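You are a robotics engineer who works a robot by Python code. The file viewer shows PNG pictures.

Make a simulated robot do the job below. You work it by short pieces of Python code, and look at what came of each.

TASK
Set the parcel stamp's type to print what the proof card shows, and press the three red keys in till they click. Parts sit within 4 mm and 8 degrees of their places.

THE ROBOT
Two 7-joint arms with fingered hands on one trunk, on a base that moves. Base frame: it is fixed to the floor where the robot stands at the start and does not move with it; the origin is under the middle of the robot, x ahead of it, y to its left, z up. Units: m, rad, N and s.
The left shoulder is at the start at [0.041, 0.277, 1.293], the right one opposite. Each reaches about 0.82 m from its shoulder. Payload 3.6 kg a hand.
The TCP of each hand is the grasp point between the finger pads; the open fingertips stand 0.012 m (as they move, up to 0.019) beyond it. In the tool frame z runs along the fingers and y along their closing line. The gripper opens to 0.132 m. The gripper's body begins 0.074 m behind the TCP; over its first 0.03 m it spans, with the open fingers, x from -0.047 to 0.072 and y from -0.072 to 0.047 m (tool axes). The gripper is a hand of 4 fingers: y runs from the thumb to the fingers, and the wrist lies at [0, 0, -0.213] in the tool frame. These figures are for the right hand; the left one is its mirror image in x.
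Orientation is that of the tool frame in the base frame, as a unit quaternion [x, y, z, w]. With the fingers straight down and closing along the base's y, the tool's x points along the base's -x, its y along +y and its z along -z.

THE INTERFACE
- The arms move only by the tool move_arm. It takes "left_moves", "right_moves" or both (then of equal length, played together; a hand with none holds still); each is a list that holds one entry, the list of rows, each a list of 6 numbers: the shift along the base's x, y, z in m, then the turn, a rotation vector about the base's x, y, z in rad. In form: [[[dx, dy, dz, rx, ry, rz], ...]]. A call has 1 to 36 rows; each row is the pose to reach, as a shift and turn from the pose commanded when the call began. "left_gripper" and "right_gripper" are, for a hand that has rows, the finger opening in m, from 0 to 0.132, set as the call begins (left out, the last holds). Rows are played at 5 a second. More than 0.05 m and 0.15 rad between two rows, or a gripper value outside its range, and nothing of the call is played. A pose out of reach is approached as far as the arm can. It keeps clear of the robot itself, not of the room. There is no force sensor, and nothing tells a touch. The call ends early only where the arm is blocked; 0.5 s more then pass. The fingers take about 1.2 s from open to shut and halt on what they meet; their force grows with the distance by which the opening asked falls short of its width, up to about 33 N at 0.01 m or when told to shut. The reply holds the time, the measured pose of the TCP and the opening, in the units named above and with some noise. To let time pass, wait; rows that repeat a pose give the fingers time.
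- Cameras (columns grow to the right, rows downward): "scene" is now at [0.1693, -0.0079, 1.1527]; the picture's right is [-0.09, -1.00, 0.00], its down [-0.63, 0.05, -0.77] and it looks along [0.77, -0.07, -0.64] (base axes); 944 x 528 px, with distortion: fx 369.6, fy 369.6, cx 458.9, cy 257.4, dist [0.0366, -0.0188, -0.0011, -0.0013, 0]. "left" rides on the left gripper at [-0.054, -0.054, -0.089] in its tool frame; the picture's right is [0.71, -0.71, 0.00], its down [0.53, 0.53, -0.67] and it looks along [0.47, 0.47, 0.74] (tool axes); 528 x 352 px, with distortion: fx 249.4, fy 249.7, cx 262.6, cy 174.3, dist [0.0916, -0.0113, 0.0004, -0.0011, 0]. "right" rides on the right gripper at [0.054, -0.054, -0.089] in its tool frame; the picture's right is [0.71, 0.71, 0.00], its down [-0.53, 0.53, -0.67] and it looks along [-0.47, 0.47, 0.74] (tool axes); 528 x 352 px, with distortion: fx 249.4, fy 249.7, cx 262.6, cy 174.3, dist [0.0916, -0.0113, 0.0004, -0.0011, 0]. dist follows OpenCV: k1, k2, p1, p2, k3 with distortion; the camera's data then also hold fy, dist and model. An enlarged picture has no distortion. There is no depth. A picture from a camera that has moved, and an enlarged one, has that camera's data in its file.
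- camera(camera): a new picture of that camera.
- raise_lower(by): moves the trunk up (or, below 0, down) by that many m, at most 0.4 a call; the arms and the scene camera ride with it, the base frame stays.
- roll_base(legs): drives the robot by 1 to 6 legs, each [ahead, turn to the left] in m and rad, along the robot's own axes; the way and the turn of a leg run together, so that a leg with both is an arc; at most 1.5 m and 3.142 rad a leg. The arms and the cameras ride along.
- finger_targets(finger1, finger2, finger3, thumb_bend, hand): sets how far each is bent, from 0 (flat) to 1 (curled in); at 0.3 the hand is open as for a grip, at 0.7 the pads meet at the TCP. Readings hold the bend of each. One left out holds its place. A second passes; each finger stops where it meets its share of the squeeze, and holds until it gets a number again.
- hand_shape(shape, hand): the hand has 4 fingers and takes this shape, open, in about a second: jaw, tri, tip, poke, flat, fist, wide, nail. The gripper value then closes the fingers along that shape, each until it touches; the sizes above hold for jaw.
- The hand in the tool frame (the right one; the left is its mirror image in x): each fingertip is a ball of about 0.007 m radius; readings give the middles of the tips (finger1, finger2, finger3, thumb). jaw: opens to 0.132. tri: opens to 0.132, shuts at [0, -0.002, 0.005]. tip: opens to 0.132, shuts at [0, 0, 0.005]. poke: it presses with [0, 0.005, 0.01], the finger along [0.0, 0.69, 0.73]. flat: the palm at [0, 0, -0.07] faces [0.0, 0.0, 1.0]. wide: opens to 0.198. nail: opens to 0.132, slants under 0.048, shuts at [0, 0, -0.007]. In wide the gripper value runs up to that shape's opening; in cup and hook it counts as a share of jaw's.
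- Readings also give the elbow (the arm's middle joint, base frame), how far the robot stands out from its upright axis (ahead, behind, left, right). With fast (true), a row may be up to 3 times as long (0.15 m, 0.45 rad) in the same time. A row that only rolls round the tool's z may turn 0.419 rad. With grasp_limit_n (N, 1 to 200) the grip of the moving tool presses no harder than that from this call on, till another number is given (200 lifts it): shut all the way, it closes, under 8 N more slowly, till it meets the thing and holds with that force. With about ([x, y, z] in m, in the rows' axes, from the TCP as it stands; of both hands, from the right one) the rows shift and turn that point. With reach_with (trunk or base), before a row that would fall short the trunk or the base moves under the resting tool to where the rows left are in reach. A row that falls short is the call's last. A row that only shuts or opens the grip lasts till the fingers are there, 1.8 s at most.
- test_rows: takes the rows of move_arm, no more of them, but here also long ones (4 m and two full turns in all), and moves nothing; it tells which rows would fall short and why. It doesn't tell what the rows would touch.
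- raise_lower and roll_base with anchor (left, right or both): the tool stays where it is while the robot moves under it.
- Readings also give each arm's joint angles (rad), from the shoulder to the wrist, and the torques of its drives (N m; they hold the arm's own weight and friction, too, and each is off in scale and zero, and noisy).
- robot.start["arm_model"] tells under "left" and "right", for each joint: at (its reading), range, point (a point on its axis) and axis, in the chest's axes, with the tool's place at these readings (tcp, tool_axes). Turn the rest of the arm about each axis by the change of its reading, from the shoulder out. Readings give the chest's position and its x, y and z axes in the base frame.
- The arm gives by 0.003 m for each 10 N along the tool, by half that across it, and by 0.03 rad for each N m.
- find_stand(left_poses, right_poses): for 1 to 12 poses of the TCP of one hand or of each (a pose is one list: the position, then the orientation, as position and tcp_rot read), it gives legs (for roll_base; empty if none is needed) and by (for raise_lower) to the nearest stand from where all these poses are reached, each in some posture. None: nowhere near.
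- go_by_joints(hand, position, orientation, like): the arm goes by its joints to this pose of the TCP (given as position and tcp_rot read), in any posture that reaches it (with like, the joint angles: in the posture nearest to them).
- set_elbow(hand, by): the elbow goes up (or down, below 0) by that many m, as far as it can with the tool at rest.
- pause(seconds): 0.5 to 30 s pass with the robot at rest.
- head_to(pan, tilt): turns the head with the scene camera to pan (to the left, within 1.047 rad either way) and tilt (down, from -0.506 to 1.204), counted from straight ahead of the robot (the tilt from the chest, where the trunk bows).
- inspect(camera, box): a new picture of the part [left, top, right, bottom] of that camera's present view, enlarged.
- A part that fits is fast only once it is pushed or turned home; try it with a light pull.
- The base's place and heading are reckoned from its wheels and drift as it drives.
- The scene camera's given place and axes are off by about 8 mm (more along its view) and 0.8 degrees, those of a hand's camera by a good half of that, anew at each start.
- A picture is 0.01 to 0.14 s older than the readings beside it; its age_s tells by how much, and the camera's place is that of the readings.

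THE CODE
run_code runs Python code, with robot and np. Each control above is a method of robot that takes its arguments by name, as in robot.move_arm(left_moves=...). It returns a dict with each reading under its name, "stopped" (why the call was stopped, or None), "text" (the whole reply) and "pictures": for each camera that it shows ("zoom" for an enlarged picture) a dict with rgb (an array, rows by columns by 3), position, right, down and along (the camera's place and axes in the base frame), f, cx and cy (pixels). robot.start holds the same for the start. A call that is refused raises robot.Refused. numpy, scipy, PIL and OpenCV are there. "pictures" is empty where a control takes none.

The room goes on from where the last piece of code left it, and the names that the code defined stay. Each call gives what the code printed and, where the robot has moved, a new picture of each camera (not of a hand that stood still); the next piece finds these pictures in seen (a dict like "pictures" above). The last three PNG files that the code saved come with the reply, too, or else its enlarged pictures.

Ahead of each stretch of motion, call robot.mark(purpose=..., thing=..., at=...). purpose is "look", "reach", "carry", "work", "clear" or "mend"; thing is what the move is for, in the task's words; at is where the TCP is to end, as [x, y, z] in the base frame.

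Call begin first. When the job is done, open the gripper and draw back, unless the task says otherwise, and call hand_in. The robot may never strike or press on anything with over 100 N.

Request:
begin()

```text
The code runs in /workdir/runs/start0.
t: 0.0
left_position: [0.5099, 0.1743, 1.1727]
left_tcp_rot: [0.001, 1.0, -0.001, 0.0]
left_finger_gap: 0.1318
left_shape: jaw
left_bend: [0.3, 0.3, 0.3, 0.3]
left_fingertips: [[-0.073, -0.0005, 0.0052], [0.0007, 0.0724, 0.0046], [0.073, -0.0009, 0.0051], [0.0004, -0.0731, 0.006]]
left_joint angles: [1.552, 0.803, -1.14, 1.457, -1.464, 1.738, -0.581]
left_joint torques: [12.6, 4.48, 5.74, -0.63, -0.07, -0.01, 0.01]
left_elbow: [0.3268, 0.3967, 1.3345]
right_position: [0.4255, -0.2279, 1.1251]
right_tcp_rot: [0.001, 1.0, 0.0, -0.001]
right_finger_gap: 0.1318
right_shape: jaw
right_bend: [0.3, 0.3, 0.3, 0.3]
right_fingertips: [[0.0723, 0.0, 0.0046], [-0.0002, 0.0718, 0.0052], [-0.0721, -0.0006, 0.0049], [-0.0003, -0.0726, 0.0059]]
right_joint angles: [1.306, 1.042, -1.011, 1.925, -1.504, 1.716, 2.723]
right_joint torques: [10.45, 4.03, 3.66, -0.29, -0.02, -0.02, -0.08]
right_elbow: [0.28, -0.4762, 1.2972]
trunk travel left (down, up): [-0.55, 0.126]
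robot x, y, heading: [-0.0003, -0.0064, -0.002]
stands out: [0.59, 0.25, 0.464, 0.543]
chest position: [0.0016, 0.0007, 1.2723]
chest axes: [[1.0, 0.0, -0.0051], [0.0, 1.0, 0.0], [0.0051, 0.0, 1.0]]
head pan, tilt: [-0.086, 0.689]
at 0 s; pictures: scene, right, left
```

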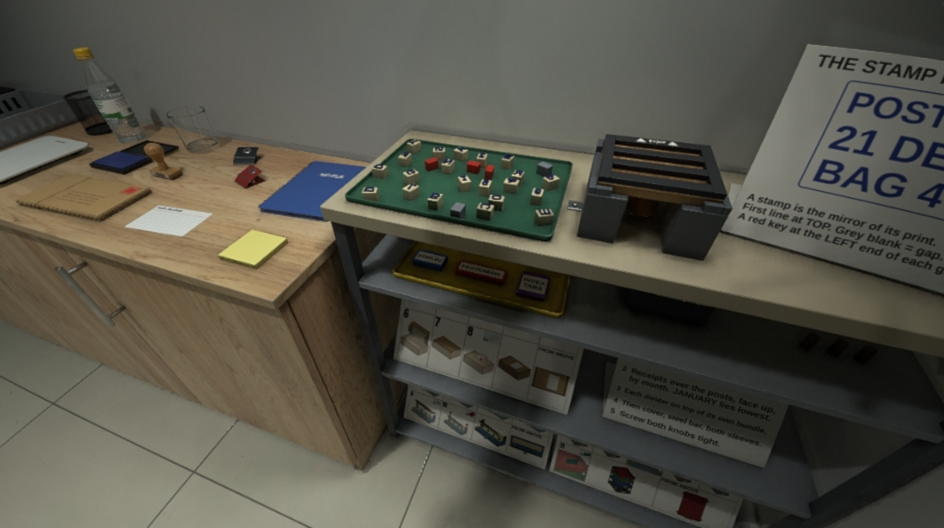

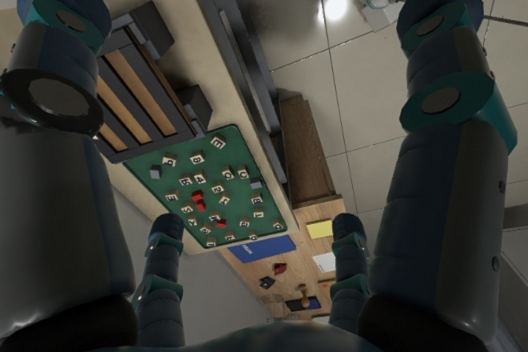

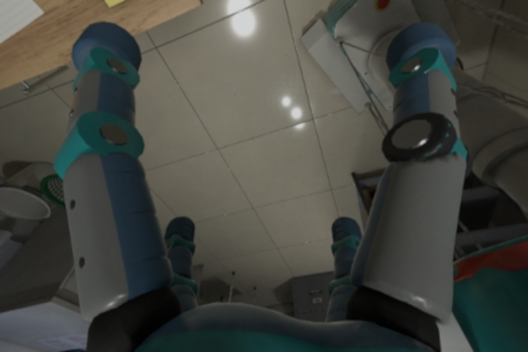

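```python
import json
print(robot.start.keys())
print(robot.start['text'] if 'text' in robot.start else '')
print({k:(v if k!='rgb' else v.shape) for k,v in robot.start['pictures']['scene'].items()})
print(robot.start['arm_model'])
r=robot.inspect(camera='scene',box=[330,120,590,260])
r=robot.inspect(camera='scene',box=[560,110,760,270])
r=robot.inspect(camera='scene',box=[700,30,944,300])
print({k:(v if k!='rgb' else v.shape) for k,v in r['pictures']['zoom'].items()})
```

```text
dict_keys(['stopped', 'text', 't', 'left_position', 'left_tcp_rot', 'left_finger_gap', 'left_shape', 'left_bend', 'left_fingertips', 'left_joint angles', 'left_joint torques', 'left_elbow', 'right_position', 'right_tcp_rot', 'right_finger_gap', 'right_shape', 'right_bend', 'right_fingertips', 'right_joint angles', 'right_joint torques', 'right_elbow', 'trunk travel left (down, up)', 'robot x, y, heading', 'stands out', 'chest position', 'chest axes', 'head pan, tilt', 'pictures', 'arm_model'])
t: 0.0
left_position: [0.5099, 0.1743, 1.1727]
left_tcp_rot: [0.001, 1.0, -0.001, 0.0]
left_finger_gap: 0.1318
left_shape: jaw
left_bend: [0.3, 0.3, 0.3, 0.3]
left_fingertips: [[-0.073, -0.0005, 0.0052], [0.0007, 0.0724, 0.0046], [0.073, -0.0009, 0.0051], [0.0004, -0.0731, 0.006]]
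left_joint angles: [1.552, 0.803, -1.14, 1.457, -1.464, 1.738, -0.581]
left_joint torques: [12.6, 4.48, 5.74, -0.63, -0.07, -0.01, 0.01]
left_elbow: [0.3268, 0.3967, 1.3345]
right_position: [0.4255, -0.2279, 1.1251]
right_tcp_rot: [0.001, 1.0, 0.0, -0.001]
right_finger_gap: 0.1318
right_shape: jaw
right_bend: [0.3, 0.3, 0.3, 0.3]
right_fingertips: [[0.0723, 0.0, 0.0046], [-0.0002, 0.0718, 0.0052], [-0.0721, -0.0006, 0.0049], [-0.0003, -0.0726, 0.0059]]
right_joint angles: [1.306, 1.042, -1.011, 1.925, -1.504, 1.716, 2.723]
right_joint torques: [10.45, 4.03, 3.66, -0.29, -0.02, -0.02, -0.08]
right_elbow: [0.28, -0.4762, 1.2972]
trunk travel left (down, up): [-0.55, 0.126]
robot x, y, heading: [-0.0003, -0.0064, -0.002]
stands out: [0.59, 0.25, 0.464, 0.543]
chest position: [0.0016, 0.0007, 1.2723]
chest axes: [[1.0, 0.0, -0.0051], [0.0, 1.0, 0.0], [0.0051, 0.0, 1.0]]
head pan, tilt: [-0.086, 0.689]
{'position': array([ 0.1693, -0.0079,  1.1527]), 'right': array([-8.510e-02, -9.964e-01,  1.000e-04]), 'down': array([-0.6349,  0.0542, -0.7707]), 'along': array([ 0.7679, -0.0657, -0.6372]), 'f': 369.6, 'cx': 458.9, 'cy': 257.4, 'fy': 369.6, 'dist': array([ 0.0366, -0.0188, -0.0011, -0.0013,  0.    ]), 'model': 'radial', 'age_s': 0.131, 'rgb': (528, 944, 3)}
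{'left': {'at': [1.55247, 0.80233, -1.13935, 1.45665, -1.46381, 1.73835, -0.58189], 'range': [[-1.15192, 2.96706], [-0.40143, 2.56563], [-2.56563, 2.56563], [0.03491, 2.51327], [-2.86234, 2.86234], [-2.00713, 2.00713], [-3.00197, 3.00197]], 'point': [[0.0187, 0.2146, 0.0015], [0.0388, 0.2768, 0.0204], [0.1208, 0.3203, 0.0323], [0.3252, 0.3961, 0.0648], [0.399, 0.3366, 0.0837], [0.5051, 0.1754, 0.1171], [0.5054, 0.1754, 0.0621]], 'axis': [[0.0003, -0.9553, -0.2955], [0.0174, -0.2955, 0.9552], [-0.8762, -0.4647, -0.1278], [0.1856, -0.0807, -0.9793], [-0.5417, 0.8231, -0.1705], [0.8349, 0.5504, 0.0039], [-0.0053, 0.001, 1.0]], 'slides': [False, False, False, False, False, False, False], 'tcp': [0.5062, 0.1752, -0.0958], 'tool_axes': [[-1.0, -0.0009, -0.0053], [-0.0009, 1.0, -0.001], [0.0053, -0.001, -1.0]]}, 'right': {'at': [1.30498, 1.04196, -1.01089, 1.92562, -1.5036, 1.71566, 2.72324], 'range': [[-1.15192, 2.96706], [-0.40143, 2.56563], [-2.56563, 2.56563], [0.03491, 2.51327], [-2.86234, 2.86234], [-2.00713, 2.00713], [-3.00197, 3.00197]], 'point': [[0.0187, -0.2146, 0.0015], [0.0381, -0.2782, 0.0157], [0.1047, -0.344, 0.0171], [0.2802, -0.477, 0.0252], [0.3437, -0.4057, 0.0408], [0.4223, -0.2287, 0.0695], [0.4226, -0.2287, 0.0145]], 'axis': [[-0.0003, -0.9553, 0.2955], [-0.2618, -0.2851, -0.922], [0.7113, -0.7028, 0.0154], [-0.1247, -0.1046, 0.9867], [0.4015, 0.904, 0.1466], [-0.9136, 0.4065, -0.0044], [0.0049, 0.0002, -1.0]], 'slides': [False, False, False, False, False, False, False], 'tcp': [0.4233, -0.2286, -0.1434], 'tool_axes': [[-1.0, 0.0003, -0.0049], [0.0003, 1.0, 0.0002], [0.0049, 0.0002, -1.0]]}}
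{'position': array([ 0.1693, -0.0079,  1.1527]), 'right': array([-8.510e-02, -9.964e-01,  1.000e-04]), 'down': array([-0.6349,  0.0542, -0.7707]), 'along': array([ 0.7679, -0.0657, -0.6372]), 'f': 710.8, 'cx': -30.7, 'cy': 439.9, 'age_s': 0.131, 'rgb': (523, 944, 3)}
at 0 s; pictures: 002_zoom.png, 003_zoom.png, 004_zoom.png
```

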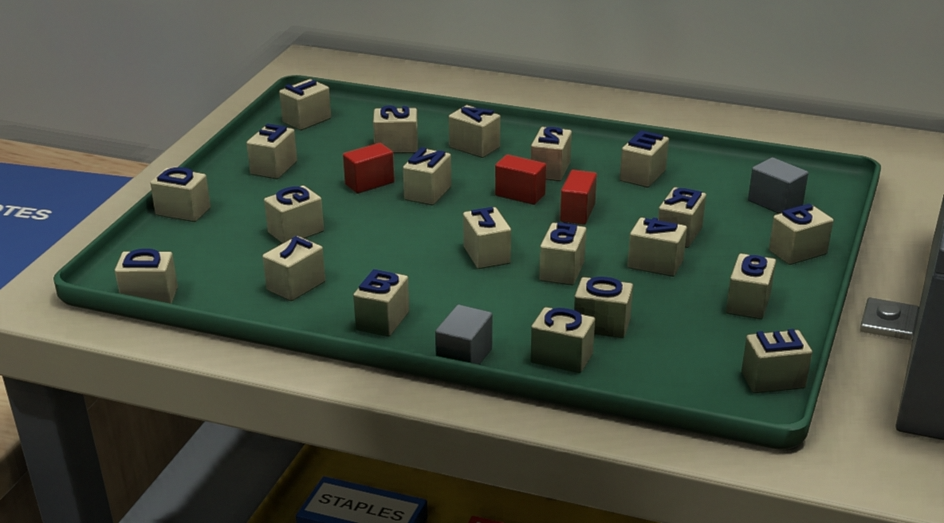

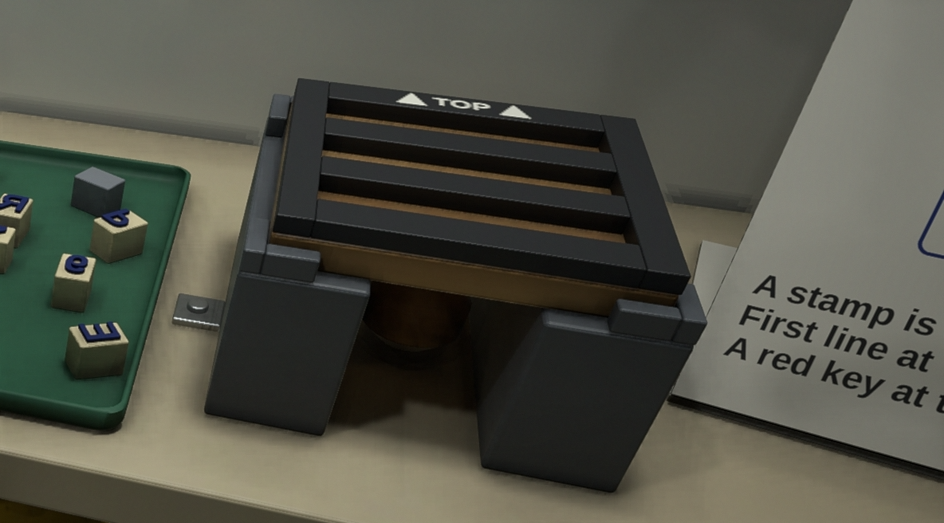

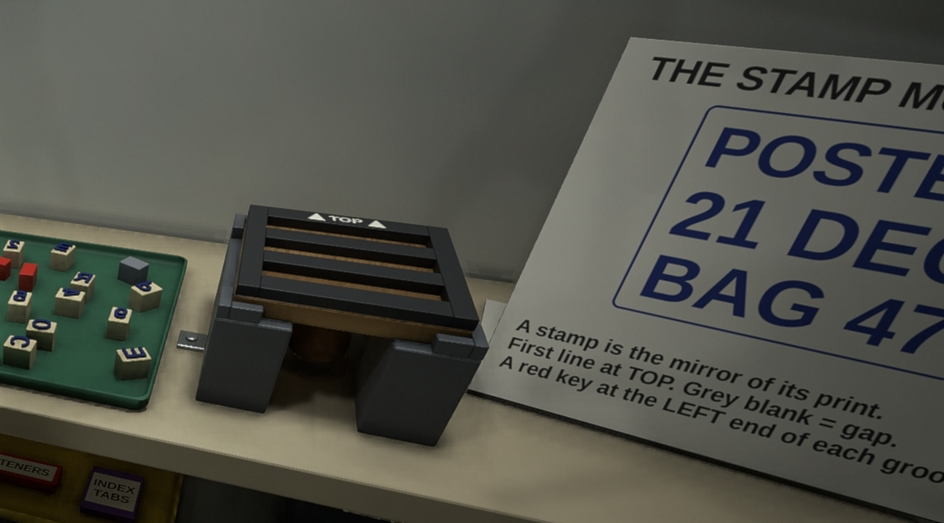

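```python
robot.mark(purpose='look',thing='proof card',at=[0.4255,-0.2279,1.1251])
S0=robot.start['pictures']['scene']
import pickle
pics={'s0':S0,'r0':robot.start['pictures']['right']}
# keep zooms of this view
pics['s0_tray']=robot.inspect(camera='scene',box=[330,120,590,260])['pictures']['zoom']
pics['s0_trayL']=robot.inspect(camera='scene',box=[335,125,485,225])['pictures']['zoom']
pics['s0_trayR']=robot.inspect(camera='scene',box=[440,140,590,245])['pictures']['zoom']
pics['s0_stamp']=robot.inspect(camera='scene',box=[560,120,740,270])['pictures']['zoom']
r=robot.head_to(pan=-0.5,tilt=0.6)
print(r['text'])
pics['s1']=r['pictures'].get('scene')
r=robot.inspect(camera='scene',box=[520,30,944,330])
```

```text
t: 1.3
left_position: [0.5101, 0.1743, 1.1725]
left_tcp_rot: [0.001, 1.0, -0.001, -0.001]
left_finger_gap: 0.1318
left_shape: jaw
left_bend: [0.3, 0.3, 0.3, 0.3]
left_fingertips: [[-0.073, -0.0005, 0.0052], [0.0007, 0.0724, 0.0046], [0.073, -0.0009, 0.0051], [0.0004, -0.0731, 0.006]]
left_joint angles: [1.552, 0.801, -1.14, 1.456, -1.464, 1.738, -0.583]
left_joint torques: [12.64, 4.75, 5.89, -1.24, -0.05, -0.02, 0.05]
left_elbow: [0.3268, 0.3967, 1.3345]
right_position: [0.4256, -0.2283, 1.123]
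right_tcp_rot: [0.001, 1.0, 0.0, -0.001]
right_finger_gap: 0.1318
right_shape: jaw
right_bend: [0.3, 0.3, 0.3, 0.3]
right_fingertips: [[0.0723, 0.0, 0.0046], [-0.0002, 0.0718, 0.0052], [-0.0721, -0.0006, 0.0049], [-0.0003, -0.0726, 0.0059]]
right_joint angles: [1.304, 1.04, -1.012, 1.925, -1.504, 1.716, 2.723]
right_joint torques: [10.49, 3.61, 4.52, 0.01, 0.02, -0.03, -0.07]
right_elbow: [0.2832, -0.4797, 1.2976]
trunk travel left (down, up): [-0.55, 0.126]
robot x, y, heading: [-0.0003, -0.0064, -0.002]
stands out: [0.59, 0.25, 0.464, 0.543]
chest position: [0.0016, 0.0007, 1.2723]
chest axes: [[1.0, 0.0, -0.0051], [0.0, 1.0, 0.0], [0.0051, 0.0, 1.0]]
head pan, tilt: [-0.501, 0.602]
at 1 s; pictures: scene, 007_zoom.png, 008_zoom.png, 010_zoom.png
```

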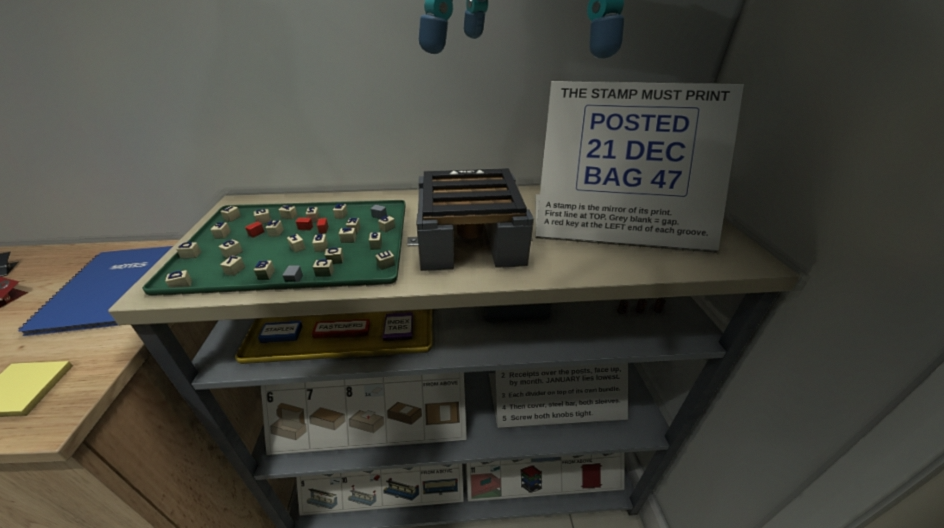

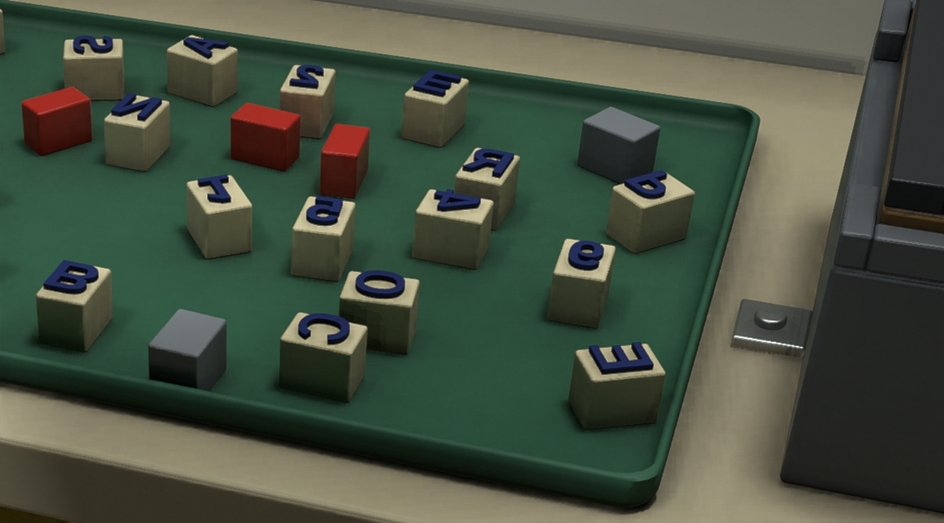

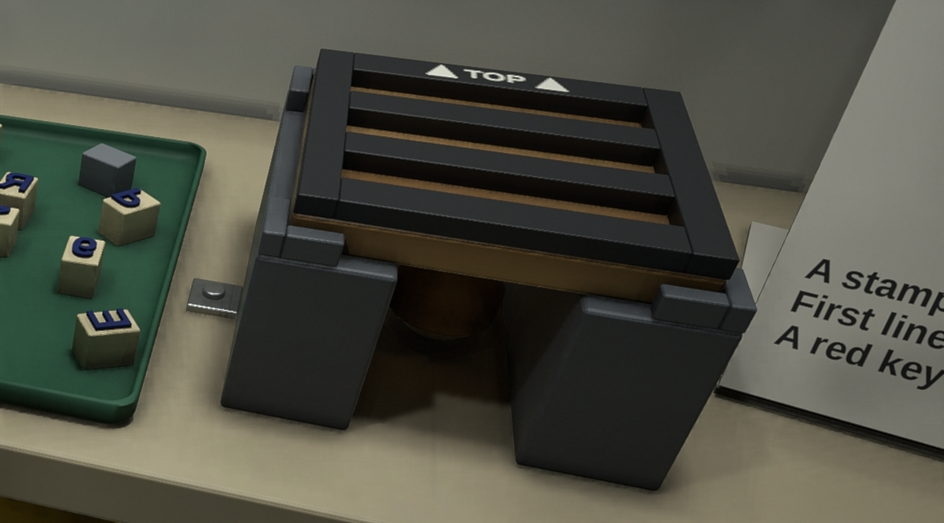

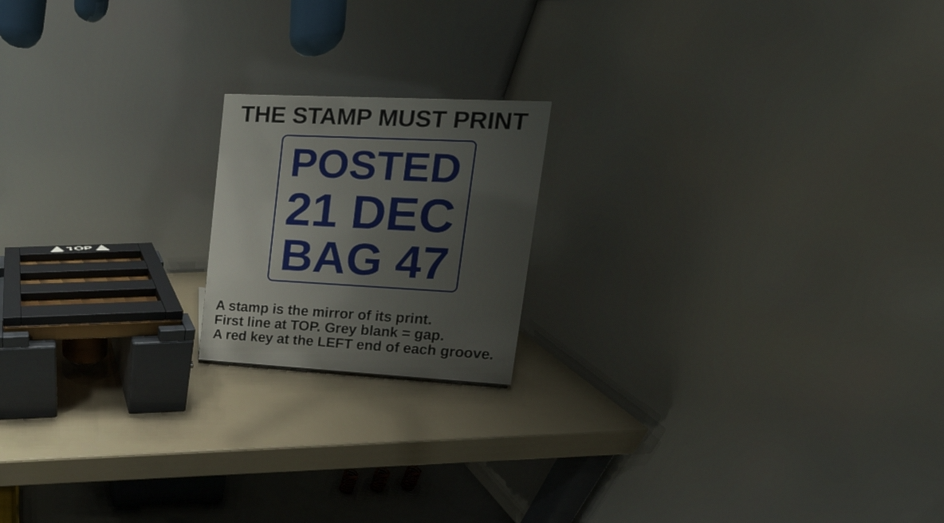

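```python
pics['s1']=seen['scene']
pics['s1_stamp']=robot.inspect(camera='scene',box=[395,160,555,275])['pictures']['zoom']
pics['s1_trayL']=robot.inspect(camera='scene',box=[135,195,295,300])['pictures']['zoom']
pics['s1_trayR']=robot.inspect(camera='scene',box=[265,190,425,295])['pictures']['zoom']
for k in pics:
    print(k,{a:(b if a!='rgb' else b.shape) for a,b in pics[k].items()})
```

```text
s0 {'position': array([ 0.1693, -0.0079,  1.1527]), 'right': array([-8.510e-02, -9.964e-01,  1.000e-04]), 'down': array([-0.6349,  0.0542, -0.7707]), 'along': array([ 0.7679, -0.0657, -0.6372]), 'f': 369.6, 'cx': 458.9, 'cy': 257.4, 'fy': 369.6, 'dist': array([ 0.0366, -0.0188, -0.0011, -0.0013,  0.    ]), 'model': 'radial', 'age_s': 0.131, 'rgb': (528, 944, 3)}
r0 {'position': array([ 0.3729, -0.2815,  1.2148]), 'right': array([-0.7077,  0.7065,  0.0009]), 'down': array([0.5262, 0.5264, 0.6679]), 'along': array([ 0.4713,  0.4731, -0.7443]), 'f': 249.4, 'cx': 262.6, 'cy': 174.3, 'fy': 249.7, 'dist': array([ 0.0916, -0.0113,  0.0004, -0.0011,  0.    ]), 'model': 'radial', 'age_s': 0.103, 'rgb': (352, 528, 3)}
s0_tray {'position': array([ 0.1693, -0.0079,  1.1527]), 'right': array([-8.510e-02, -9.964e-01,  1.000e-04]), 'down': array([-0.6349,  0.0542, -0.7707]), 'along': array([ 0.7679, -0.0657, -0.6372]), 'f': 1347.8, 'cx': 467.2, 'cy': 505.7, 'age_s': 0.131, 'rgb': (523, 944, 3)}
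s0_trayL {'position': array([ 0.1693, -0.0079,  1.1527]), 'right': array([-8.510e-02, -9.964e-01,  1.000e-04]), 'down': array([-0.6349,  0.0542, -0.7707]), 'along': array([ 0.7679, -0.0657, -0.6372]), 'f': 1943.3, 'cx': 727.1, 'cy': 692.2, 'age_s': 0.131, 'rgb': (523, 944, 3)}
s0_trayR {'position': array([ 0.1693, -0.0079,  1.1527]), 'right': array([-8.510e-02, -9.964e-01,  1.000e-04]), 'down': array([-0.6349,  0.0542, -0.7707]), 'along': array([ 0.7679, -0.0657, -0.6372]), 'f': 1849.4, 'cx': 192.2, 'cy': 584.6, 'age_s': 0.131, 'rgb': (523, 944, 3)}
s0_stamp {'position': array([ 0.1693, -0.0079,  1.1527]), 'right': array([-8.510e-02, -9.964e-01,  1.000e-04]), 'down': array([-0.6349,  0.0542, -0.7707]), 'along': array([ 0.7679, -0.0657, -0.6372]), 'f': 1297.0, 'cx': -191.9, 'cy': 478.4, 'age_s': 0.131, 'rgb': (523, 944, 3)}
s1 {'position': array([ 0.1614, -0.0465,  1.1611]), 'right': array([-4.800e-01, -8.773e-01,  5.000e-04]), 'down': array([-0.4974,  0.2717, -0.8239]), 'along': array([ 0.7227, -0.3957, -0.5668]), 'f': 369.6, 'cx': 458.9, 'cy': 257.4, 'fy': 369.6, 'dist': array([ 0.0366, -0.0188, -0.0011, -0.0013,  0.    ]), 'model': 'radial', 'age_s': 0.113, 'rgb': (528, 944, 3)}
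s1_stamp {'position': array([ 0.1614, -0.0465,  1.1611]), 'right': array([-4.800e-01, -8.773e-01,  5.000e-04]), 'down': array([-0.4974,  0.2717, -0.8239]), 'along': array([ 0.7227, -0.3957, -0.5668]), 'f': 1685.2, 'cx': 398.5, 'cy': 442.6, 'age_s': 0.113, 'rgb': (523, 944, 3)}
s1_trayL {'position': array([ 0.1614, -0.0465,  1.1611]), 'right': array([-4.800e-01, -8.773e-01,  5.000e-04]), 'down': array([-0.4974,  0.2717, -0.8239]), 'along': array([ 0.7227, -0.3957, -0.5668]), 'f': 1855.5, 'cx': 1676.5, 'cy': 310.2, 'age_s': 0.113, 'rgb': (523, 944, 3)}
s1_trayR {'position': array([ 0.1614, -0.0465,  1.1611]), 'right': array([-4.800e-01, -8.773e-01,  5.000e-04]), 'down': array([-0.4974,  0.2717, -0.8239]), 'along': array([ 0.7227, -0.3957, -0.5668]), 'f': 1844.9, 'cx': 1035.1, 'cy': 335.3, 'age_s': 0.113, 'rgb': (523, 944, 3)}
at 1 s; pictures: 012_zoom.png, 013_zoom.png, 014_zoom.png
```

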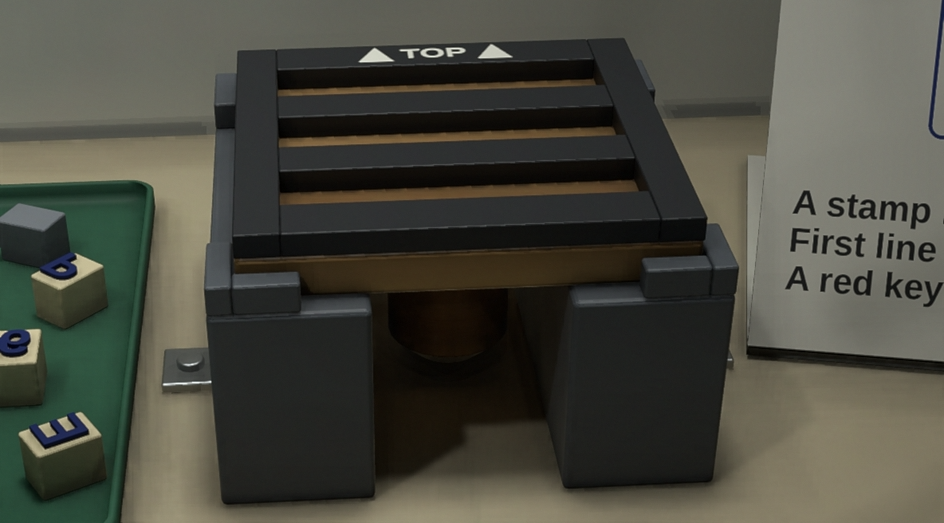

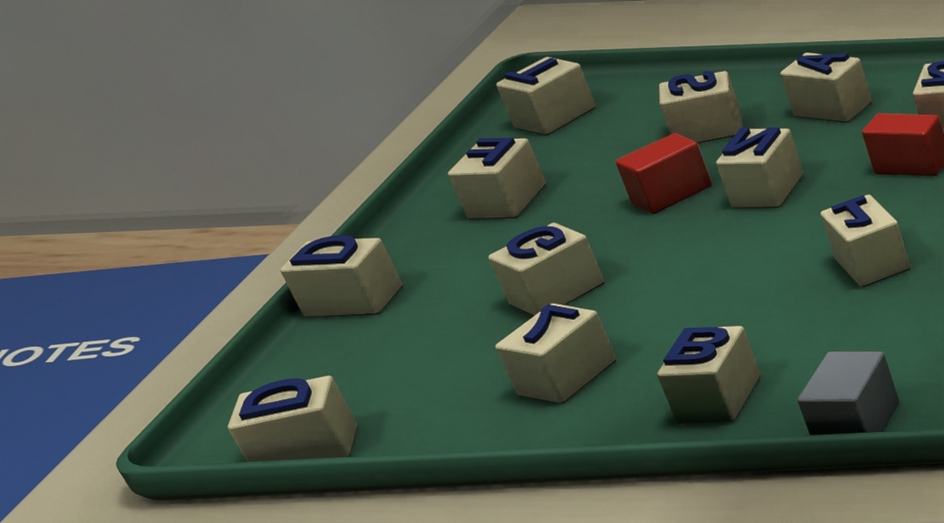

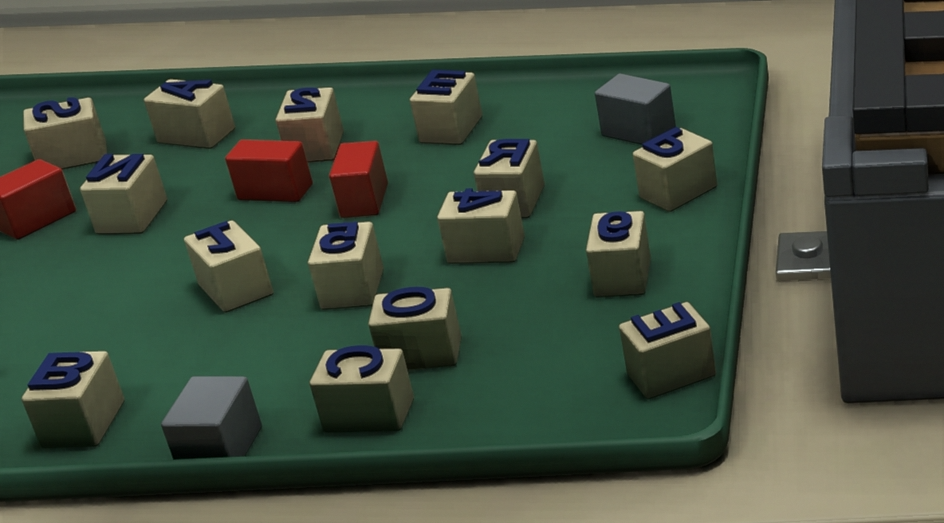

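```python
pics['r_tray']=robot.inspect(camera='right',box=[115,115,300,255])['pictures']['zoom']
pics['r_stamp']=robot.inspect(camera='right',box=[70,0,250,175])['pictures']['zoom']
for k in ['r_tray','r_stamp']:
    print(k,{a:(b if a!='rgb' else b.shape) for a,b in pics[k].items()})
import os
print(os.getcwd(), os.listdir('.'))
```

```text
r_tray {'position': array([ 0.3724, -0.282 ,  1.2126]), 'right': array([-0.7071,  0.7071,  0.0029]), 'down': array([0.528 , 0.5254, 0.6672]), 'along': array([ 0.4703,  0.4733, -0.7448]), 'f': 637.6, 'cx': 399.2, 'cy': 150.3, 'age_s': 0.118, 'rgb': (354, 528, 3)}
r_stamp {'position': array([ 0.3724, -0.282 ,  1.2126]), 'right': array([-0.7071,  0.7071,  0.0029]), 'down': array([0.528 , 0.5254, 0.6672]), 'along': array([ 0.4703,  0.4733, -0.7448]), 'f': 524.7, 'cx': 469.7, 'cy': 352.6, 'age_s': 0.118, 'rgb': (354, 528, 3)}
/workdir/runs/start0 ['now.json', '.link', '.new', '.mark', '.shown', 'printed.txt', 'pics']
at 1 s; pictures: 015_zoom.png, 016_zoom.png
```

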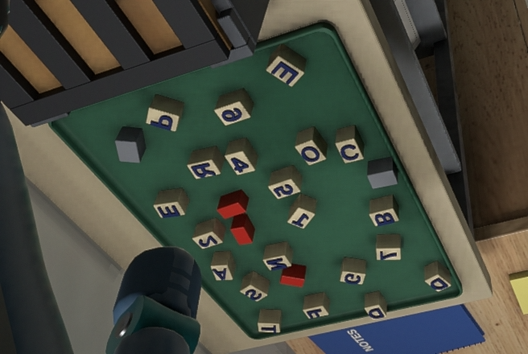

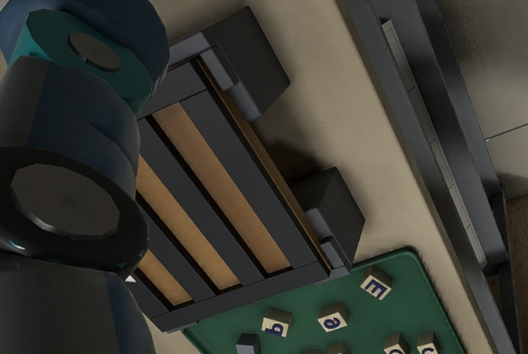

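```python
import cv2
from PIL import Image
from scipy.spatial.transform import Rotation as Rot
from scipy.optimize import least_squares
np.set_printoptions(precision=4,suppress=True,linewidth=160)
def camR(p):
    R=np.array([p['right'],p['down'],p['along']],float)
    U,_,Vt=np.linalg.svd(R); return U@Vt
def ray(p,u,v):
    if 'dist' in p:
        K=np.array([[p['f'],0,p['cx']],[0,p.get('fy',p['f']),p['cy']],[0,0,1]])
        xy=cv2.undistortPoints(np.array([[[u,v]]],float),K,np.array(p['dist']))[0,0]
    else: xy=[(u-p['cx'])/p['f'],(v-p['cy'])/p['f']]
    d=camR(p).T@np.array([xy[0],xy[1],1.]); return np.array(p['position'],float),d/np.linalg.norm(d)
def proj(p,X):
    X=np.atleast_2d(np.array(X,float)); c=(X-p['position'])@camR(p).T
    x=c[:,0]/c[:,2]; y=c[:,1]/c[:,2]
    if 'dist' in p:
        k1,k2,p1,p2,k3=p['dist']; r2=x*x+y*y; rad=1+k1*r2+k2*r2*r2+k3*r2**3
        x,y=x*rad+2*p1*x*y+p2*(r2+2*x*x), y*rad+p1*(r2+2*y*y)+2*p2*x*y
    return np.c_[p['f']*x+p['cx'],p.get('fy',p['f'])*y+p['cy']]
def onz(p,u,v,z):
    o,d=ray(p,u,v); return o+d*(z-o[2])/d[2]
def tri(obs):
    A=np.zeros((3,3));b=np.zeros(3);rs=[]
    for p,u,v in obs:
        o,d=ray(p,u,v);M=np.eye(3)-np.outer(d,d);A+=M;b+=M@o;rs.append((M,o))
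    X=np.linalg.solve(A,b); return X,[round(np.linalg.norm(M@(X-o))*1000,1) for M,o in rs]
a={'E':(779,341),'9':(755,266),'O':(603,287),'C':(563,320),'B':(380,282),'D':(142,260),'T':(301,88),'7':(294,249),'G':(294,196)}
b={'E':(283,73),'9':(231,115),'O':(310,152),'C':(349,151),'B':(385,217),'D':(439,282),'T':(269,328),'7':(389,254),'G':(353,277)}
for k in a: print(k,tri([(pics['s0_tray'],*a[k]),(pics['r_tray'],*b[k])]))
# stamp corners
print('stamp')
print('NL',tri([(pics['s0_stamp'],296,205),(pics['s1_stamp'],233,237),(pics['r_stamp'],329,277)]))
print('NR',tri([(pics['s0_stamp'],738,262),(pics['s1_stamp'],706,218),(pics['r_stamp'],190,62)]))
print('FL',tri([(pics['s0_stamp'],321,50),(pics['s1_stamp'],238,51),(pics['r_stamp'],162,331)]))
print('FR',tri([(pics['s0_stamp'],680,92),(pics['s1_stamp'],625,39)]))
```

```text
E (array([ 0.5947, -0.165 ,  0.8716]), [np.float64(1.5), np.float64(1.5)])
9 (array([ 0.6462, -0.1688,  0.8741]), [np.float64(2.2), np.float64(2.2)])
O (array([ 0.6391, -0.1056,  0.8701]), [np.float64(3.7), np.float64(3.7)])
C (array([ 0.6186, -0.086 ,  0.8688]), [np.float64(3.1), np.float64(3.1)])
B (array([ 0.6531, -0.0158,  0.868 ]), [np.float64(4.3), np.float64(4.3)])
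D (array([0.6851, 0.084 , 0.8642]), [np.float64(5.1), np.float64(5.1)])
T (array([0.8497, 0.0175, 0.8687]), [np.float64(6.3), np.float64(6.3)])
7 (array([0.6849, 0.0199, 0.8674]), [np.float64(4.3), np.float64(4.3)])
G (array([0.7307, 0.02  , 0.8683]), [np.float64(5.2), np.float64(5.2)])
stamp
NL (array([ 0.5647, -0.2133,  0.9357]), [np.float64(1.1), np.float64(1.0), np.float64(0.3)])
NR (array([ 0.5034, -0.3314,  0.9424]), [np.float64(1.6), np.float64(3.9), np.float64(3.8)])
FL (array([ 0.6775, -0.2668,  0.9429]), [np.float64(3.7), np.float64(1.5), np.float64(3.6)])
FR (array([ 0.6236, -0.3891,  0.9442]), [np.float64(2.6), np.float64(2.6)])
at 1 s; pictures: none, as the robot has not moved
```

```python
z=0.85
for uv in [(112,312),(450,291),(800,275),(222,194),(540,187),(700,190)]:
    print(uv,onz(pics['s1'],*uv,z))
for uv in [(322,207),(410,130),(600,257),(900,318)]:
    print(uv,onz(pics['s0'],*uv,z))
print('floor')
for uv in [(360,470),(390,433),(100,345),(10,310)]:
    print(uv,onz(pics['s0'],*uv,0))
for uv in [(640,500),(690,527),(300,527)]:
    print(uv,onz(pics['s1'],*uv,0))
print('counter', onz(pics['s0'],276,303,0.75),onz(pics['s0'],0,222,0.75))
def topview(p,z,c,yaw,w,h,s):
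    # picture: up = direction yaw, right = to its right; s px per m
    fw=np.array([np.cos(yaw),np.sin(yaw),0]); rt=np.array([np.sin(yaw),-np.cos(yaw),0])
    W,H=int(w*s),int(h*s)
    uu,vv=np.meshgrid((np.arange(W)-W/2)/s,(H/2-np.arange(H))/s)
    X=np.array([c[0],c[1],z])+uu.reshape(-1,1)*rt+vv.reshape(-1,1)*fw
    q=proj(p,X).astype(np.float32)
    return cv2.remap(np.ascontiguousarray(p['rgb']),q[:,0].reshape(H,W),q[:,1].reshape(H,W),cv2.INTER_CUBIC)
im=topview(pics['s0_tray'],0.869,(0.72,-0.07),np.radians(-27),0.36,0.28,3000)
Image.fromarray(im).save('top0.png')
```

```text
(112, 312) [0.6554 0.1574 0.85  ]
(450, 291) [ 0.4954 -0.2161  0.85  ]
(800, 275) [ 0.2959 -0.6532  0.85  ]
(222, 194) [0.9678 0.0352 0.85  ]
(540, 187) [ 0.7013 -0.5313  0.85  ]
(700, 190) [ 0.5349 -0.7983  0.85  ]
(322, 207) [0.672  0.1588 0.85  ]
(410, 130) [0.9777 0.03   0.85  ]
(600, 257) [ 0.5194 -0.2195  0.85  ]
(900, 318) [ 0.3926 -0.4978  0.85  ]
floor
(360, 470) [0.6287 0.2368 0.    ]
(390, 433) [0.7268 0.1578 0.    ]
(100, 345) [1.1576 1.2538 0.    ]
(10, 310) [1.3732 1.7383 0.    ]
(640, 500) [ 0.3381 -0.7263  0.    ]
(690, 527) [ 0.2296 -0.7892  0.    ]
(300, 527) [0.7302 0.1239 0.    ]
counter [0.5721 0.2283 0.75  ] [0.8315 0.8069 0.75  ]
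at 1 s; pictures: top0.png
```

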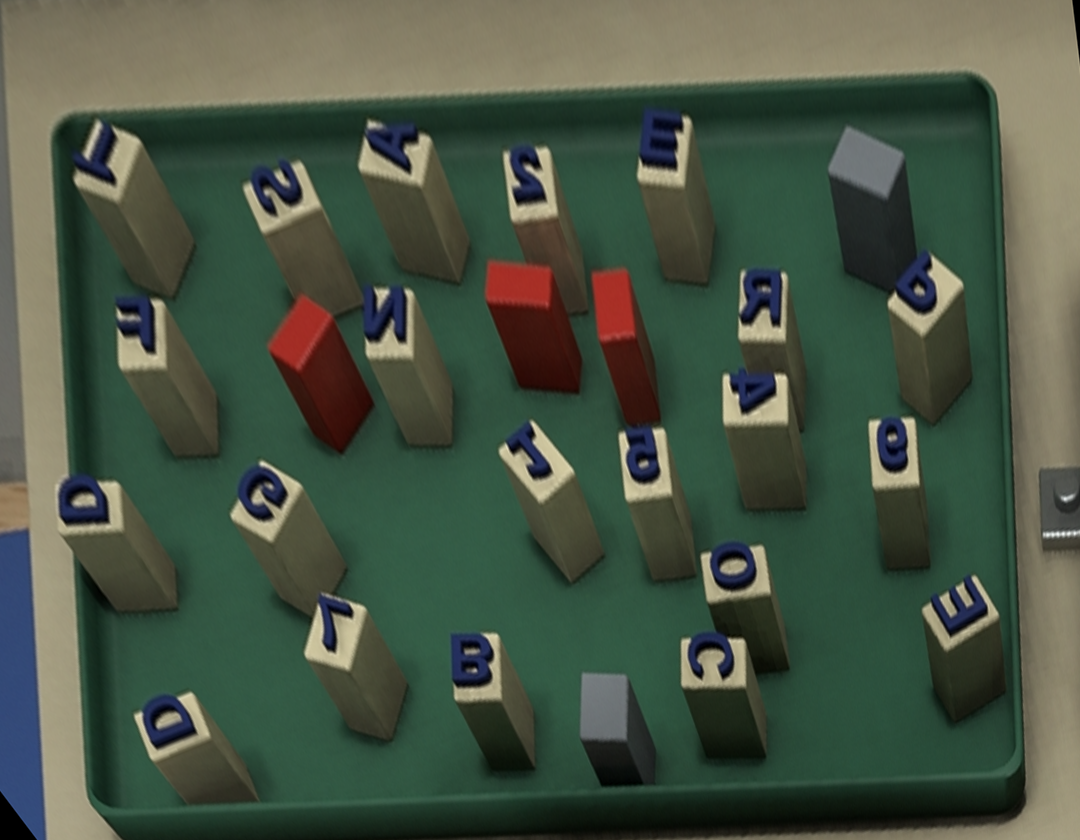

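```python
im=topview(pics['s1_stamp'],0.941,(0.59,-0.30),np.radians(-24),0.18,0.18,5000)
im2=topview(pics['r_stamp'],0.941,(0.59,-0.30),np.radians(-24),0.18,0.18,5000)
Image.fromarray(np.hstack([im,im2])).save('top1.png')
th=np.radians(-24)
U=np.array([np.cos(th),np.sin(th),0]);V=np.array([-np.sin(th),np.cos(th),0])
def qdown(yaw): # tool z down, tool y at base +y turned by yaw
    return (Rot.from_euler('z',yaw)*Rot.from_quat([0,1,0,0])).as_quat()
pts=[(0.769,0.36,0.87),(0.769,0.36,0.95),(0.592,0.355,0.87),(0.61,0.09,0.87),(0.76,0.11,0.87),(0.70,-0.075,0.95),(0.70,-0.075,1.0),(0.62,-0.075,0.95),(0.62,0.02,0.95)]
poses=[list(u*U+v*V+[0,0,z])+list(qdown(th+np.pi/2)) for u,v,z in pts]
for kw in ['left_poses','right_poses']:
    try:
        r=robot.find_stand(**{kw:poses}); print(kw,r['text'])
    except Exception as e: print(kw,e)
```

```text
left_poses legs: [[0.0, -0.588], [0.2704, 0.0], [0.0, 0.065]]
by: -0.1
right_poses legs: [[0.0, 0.644], [0.375, 0.0], [0.0, -0.382]]
by: 0.0
at 1 s; pictures: scene, top1.png
```

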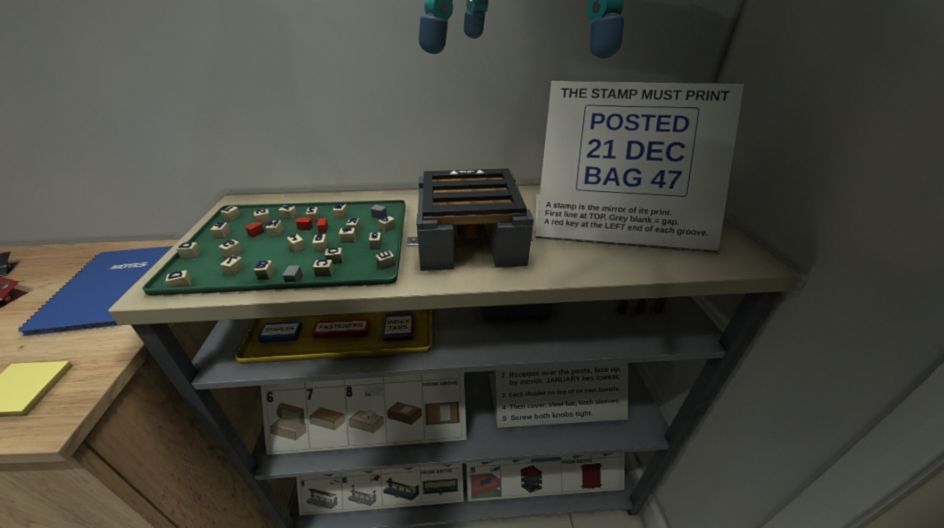

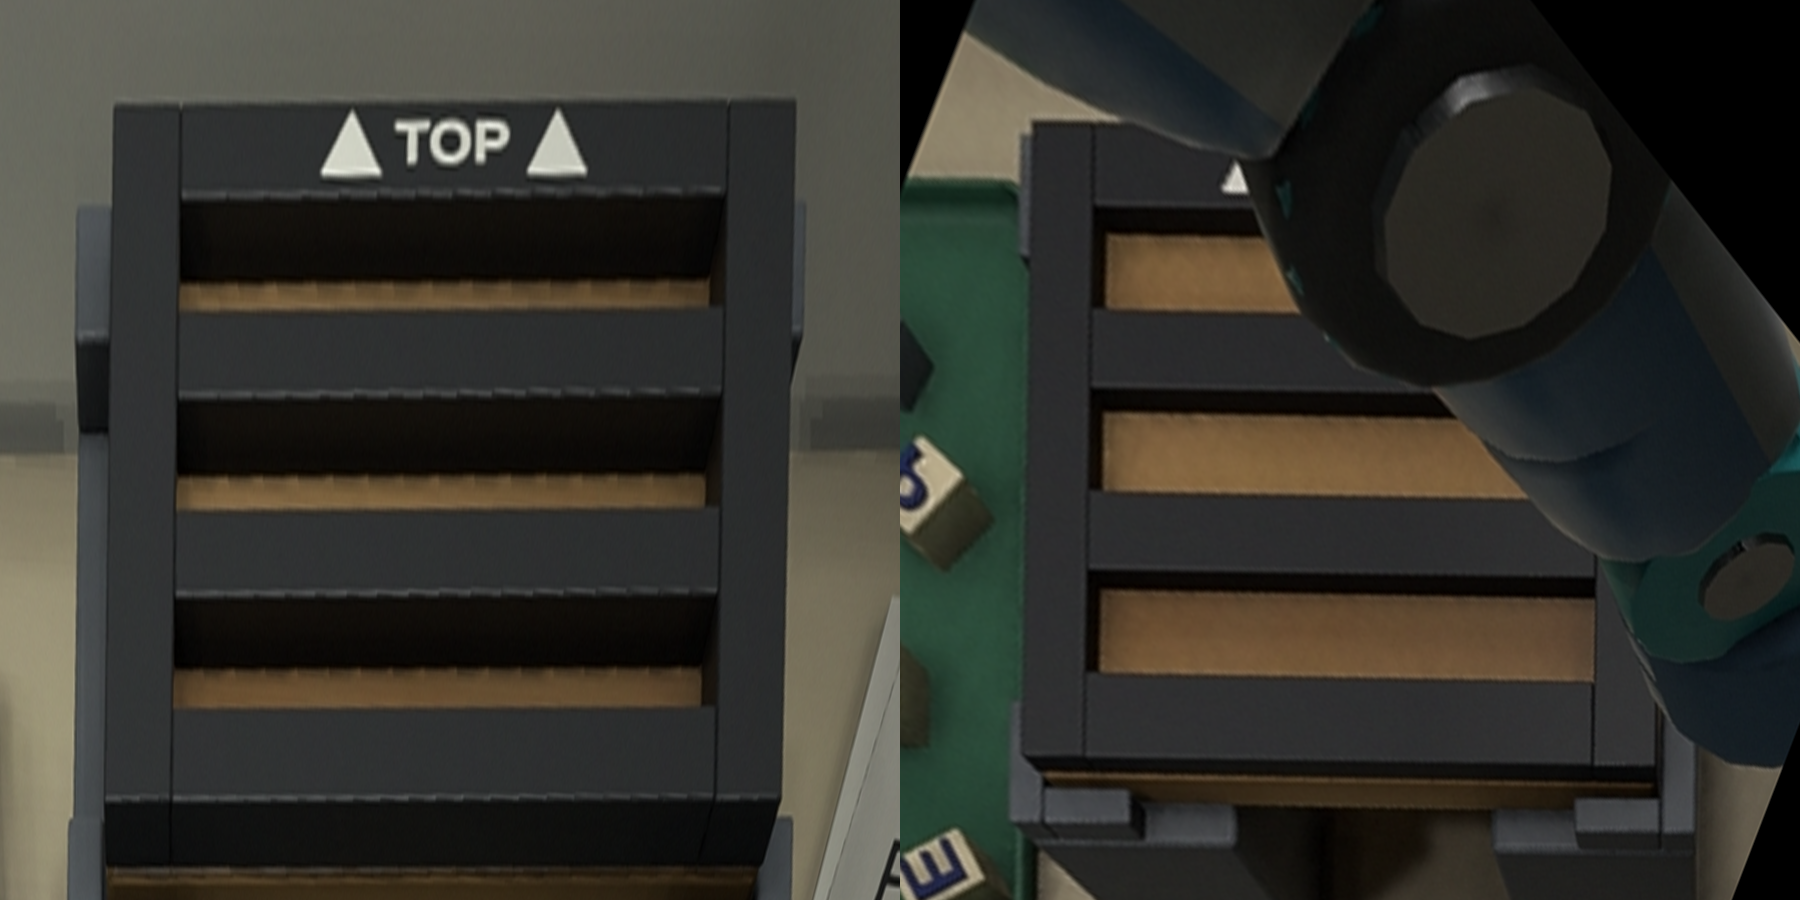

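```python
pics['l0']=robot.camera(camera='left')['pictures']['left']
pics['r0b']=robot.camera(camera='right')['pictures']['right']
a=topview(pics['l0'],0.15,(0.2,0.0),0,1.2,1.0,700)
b=topview(pics['r0b'],0.15,(0.2,0.0),0,1.2,1.0,700)
for im in (a,b):
    for k in np.arange(-0.6,0.61,0.1):
        x=int(420-k*700); cv2.line(im,(x,0),(x,699),(255,255,0) if abs(k)<1e-6 else (90,90,0),1)
    for k in np.arange(-0.3,0.71,0.1):
        y=int(350-(k-0.2)*700); cv2.line(im,(0,y),(839,y),(255,255,0) if abs(k)<1e-6 else (90,90,0),1)
Image.fromarray(np.hstack([a,b])).save('base.png')
s=pics['s1']['rgb'].astype(float); s=(255*(s/255)**0.5).astype(np.uint8)
Image.fromarray(s).resize((1416,792)).save('s1b.png')
z=robot.inspect(camera='left',box=[280,0,460,200])
Image.fromarray(z['pictures']['zoom']['rgb']).save('lz.png')
```

```text
at 1 s; pictures: base.png, s1b.png, lz.png
```

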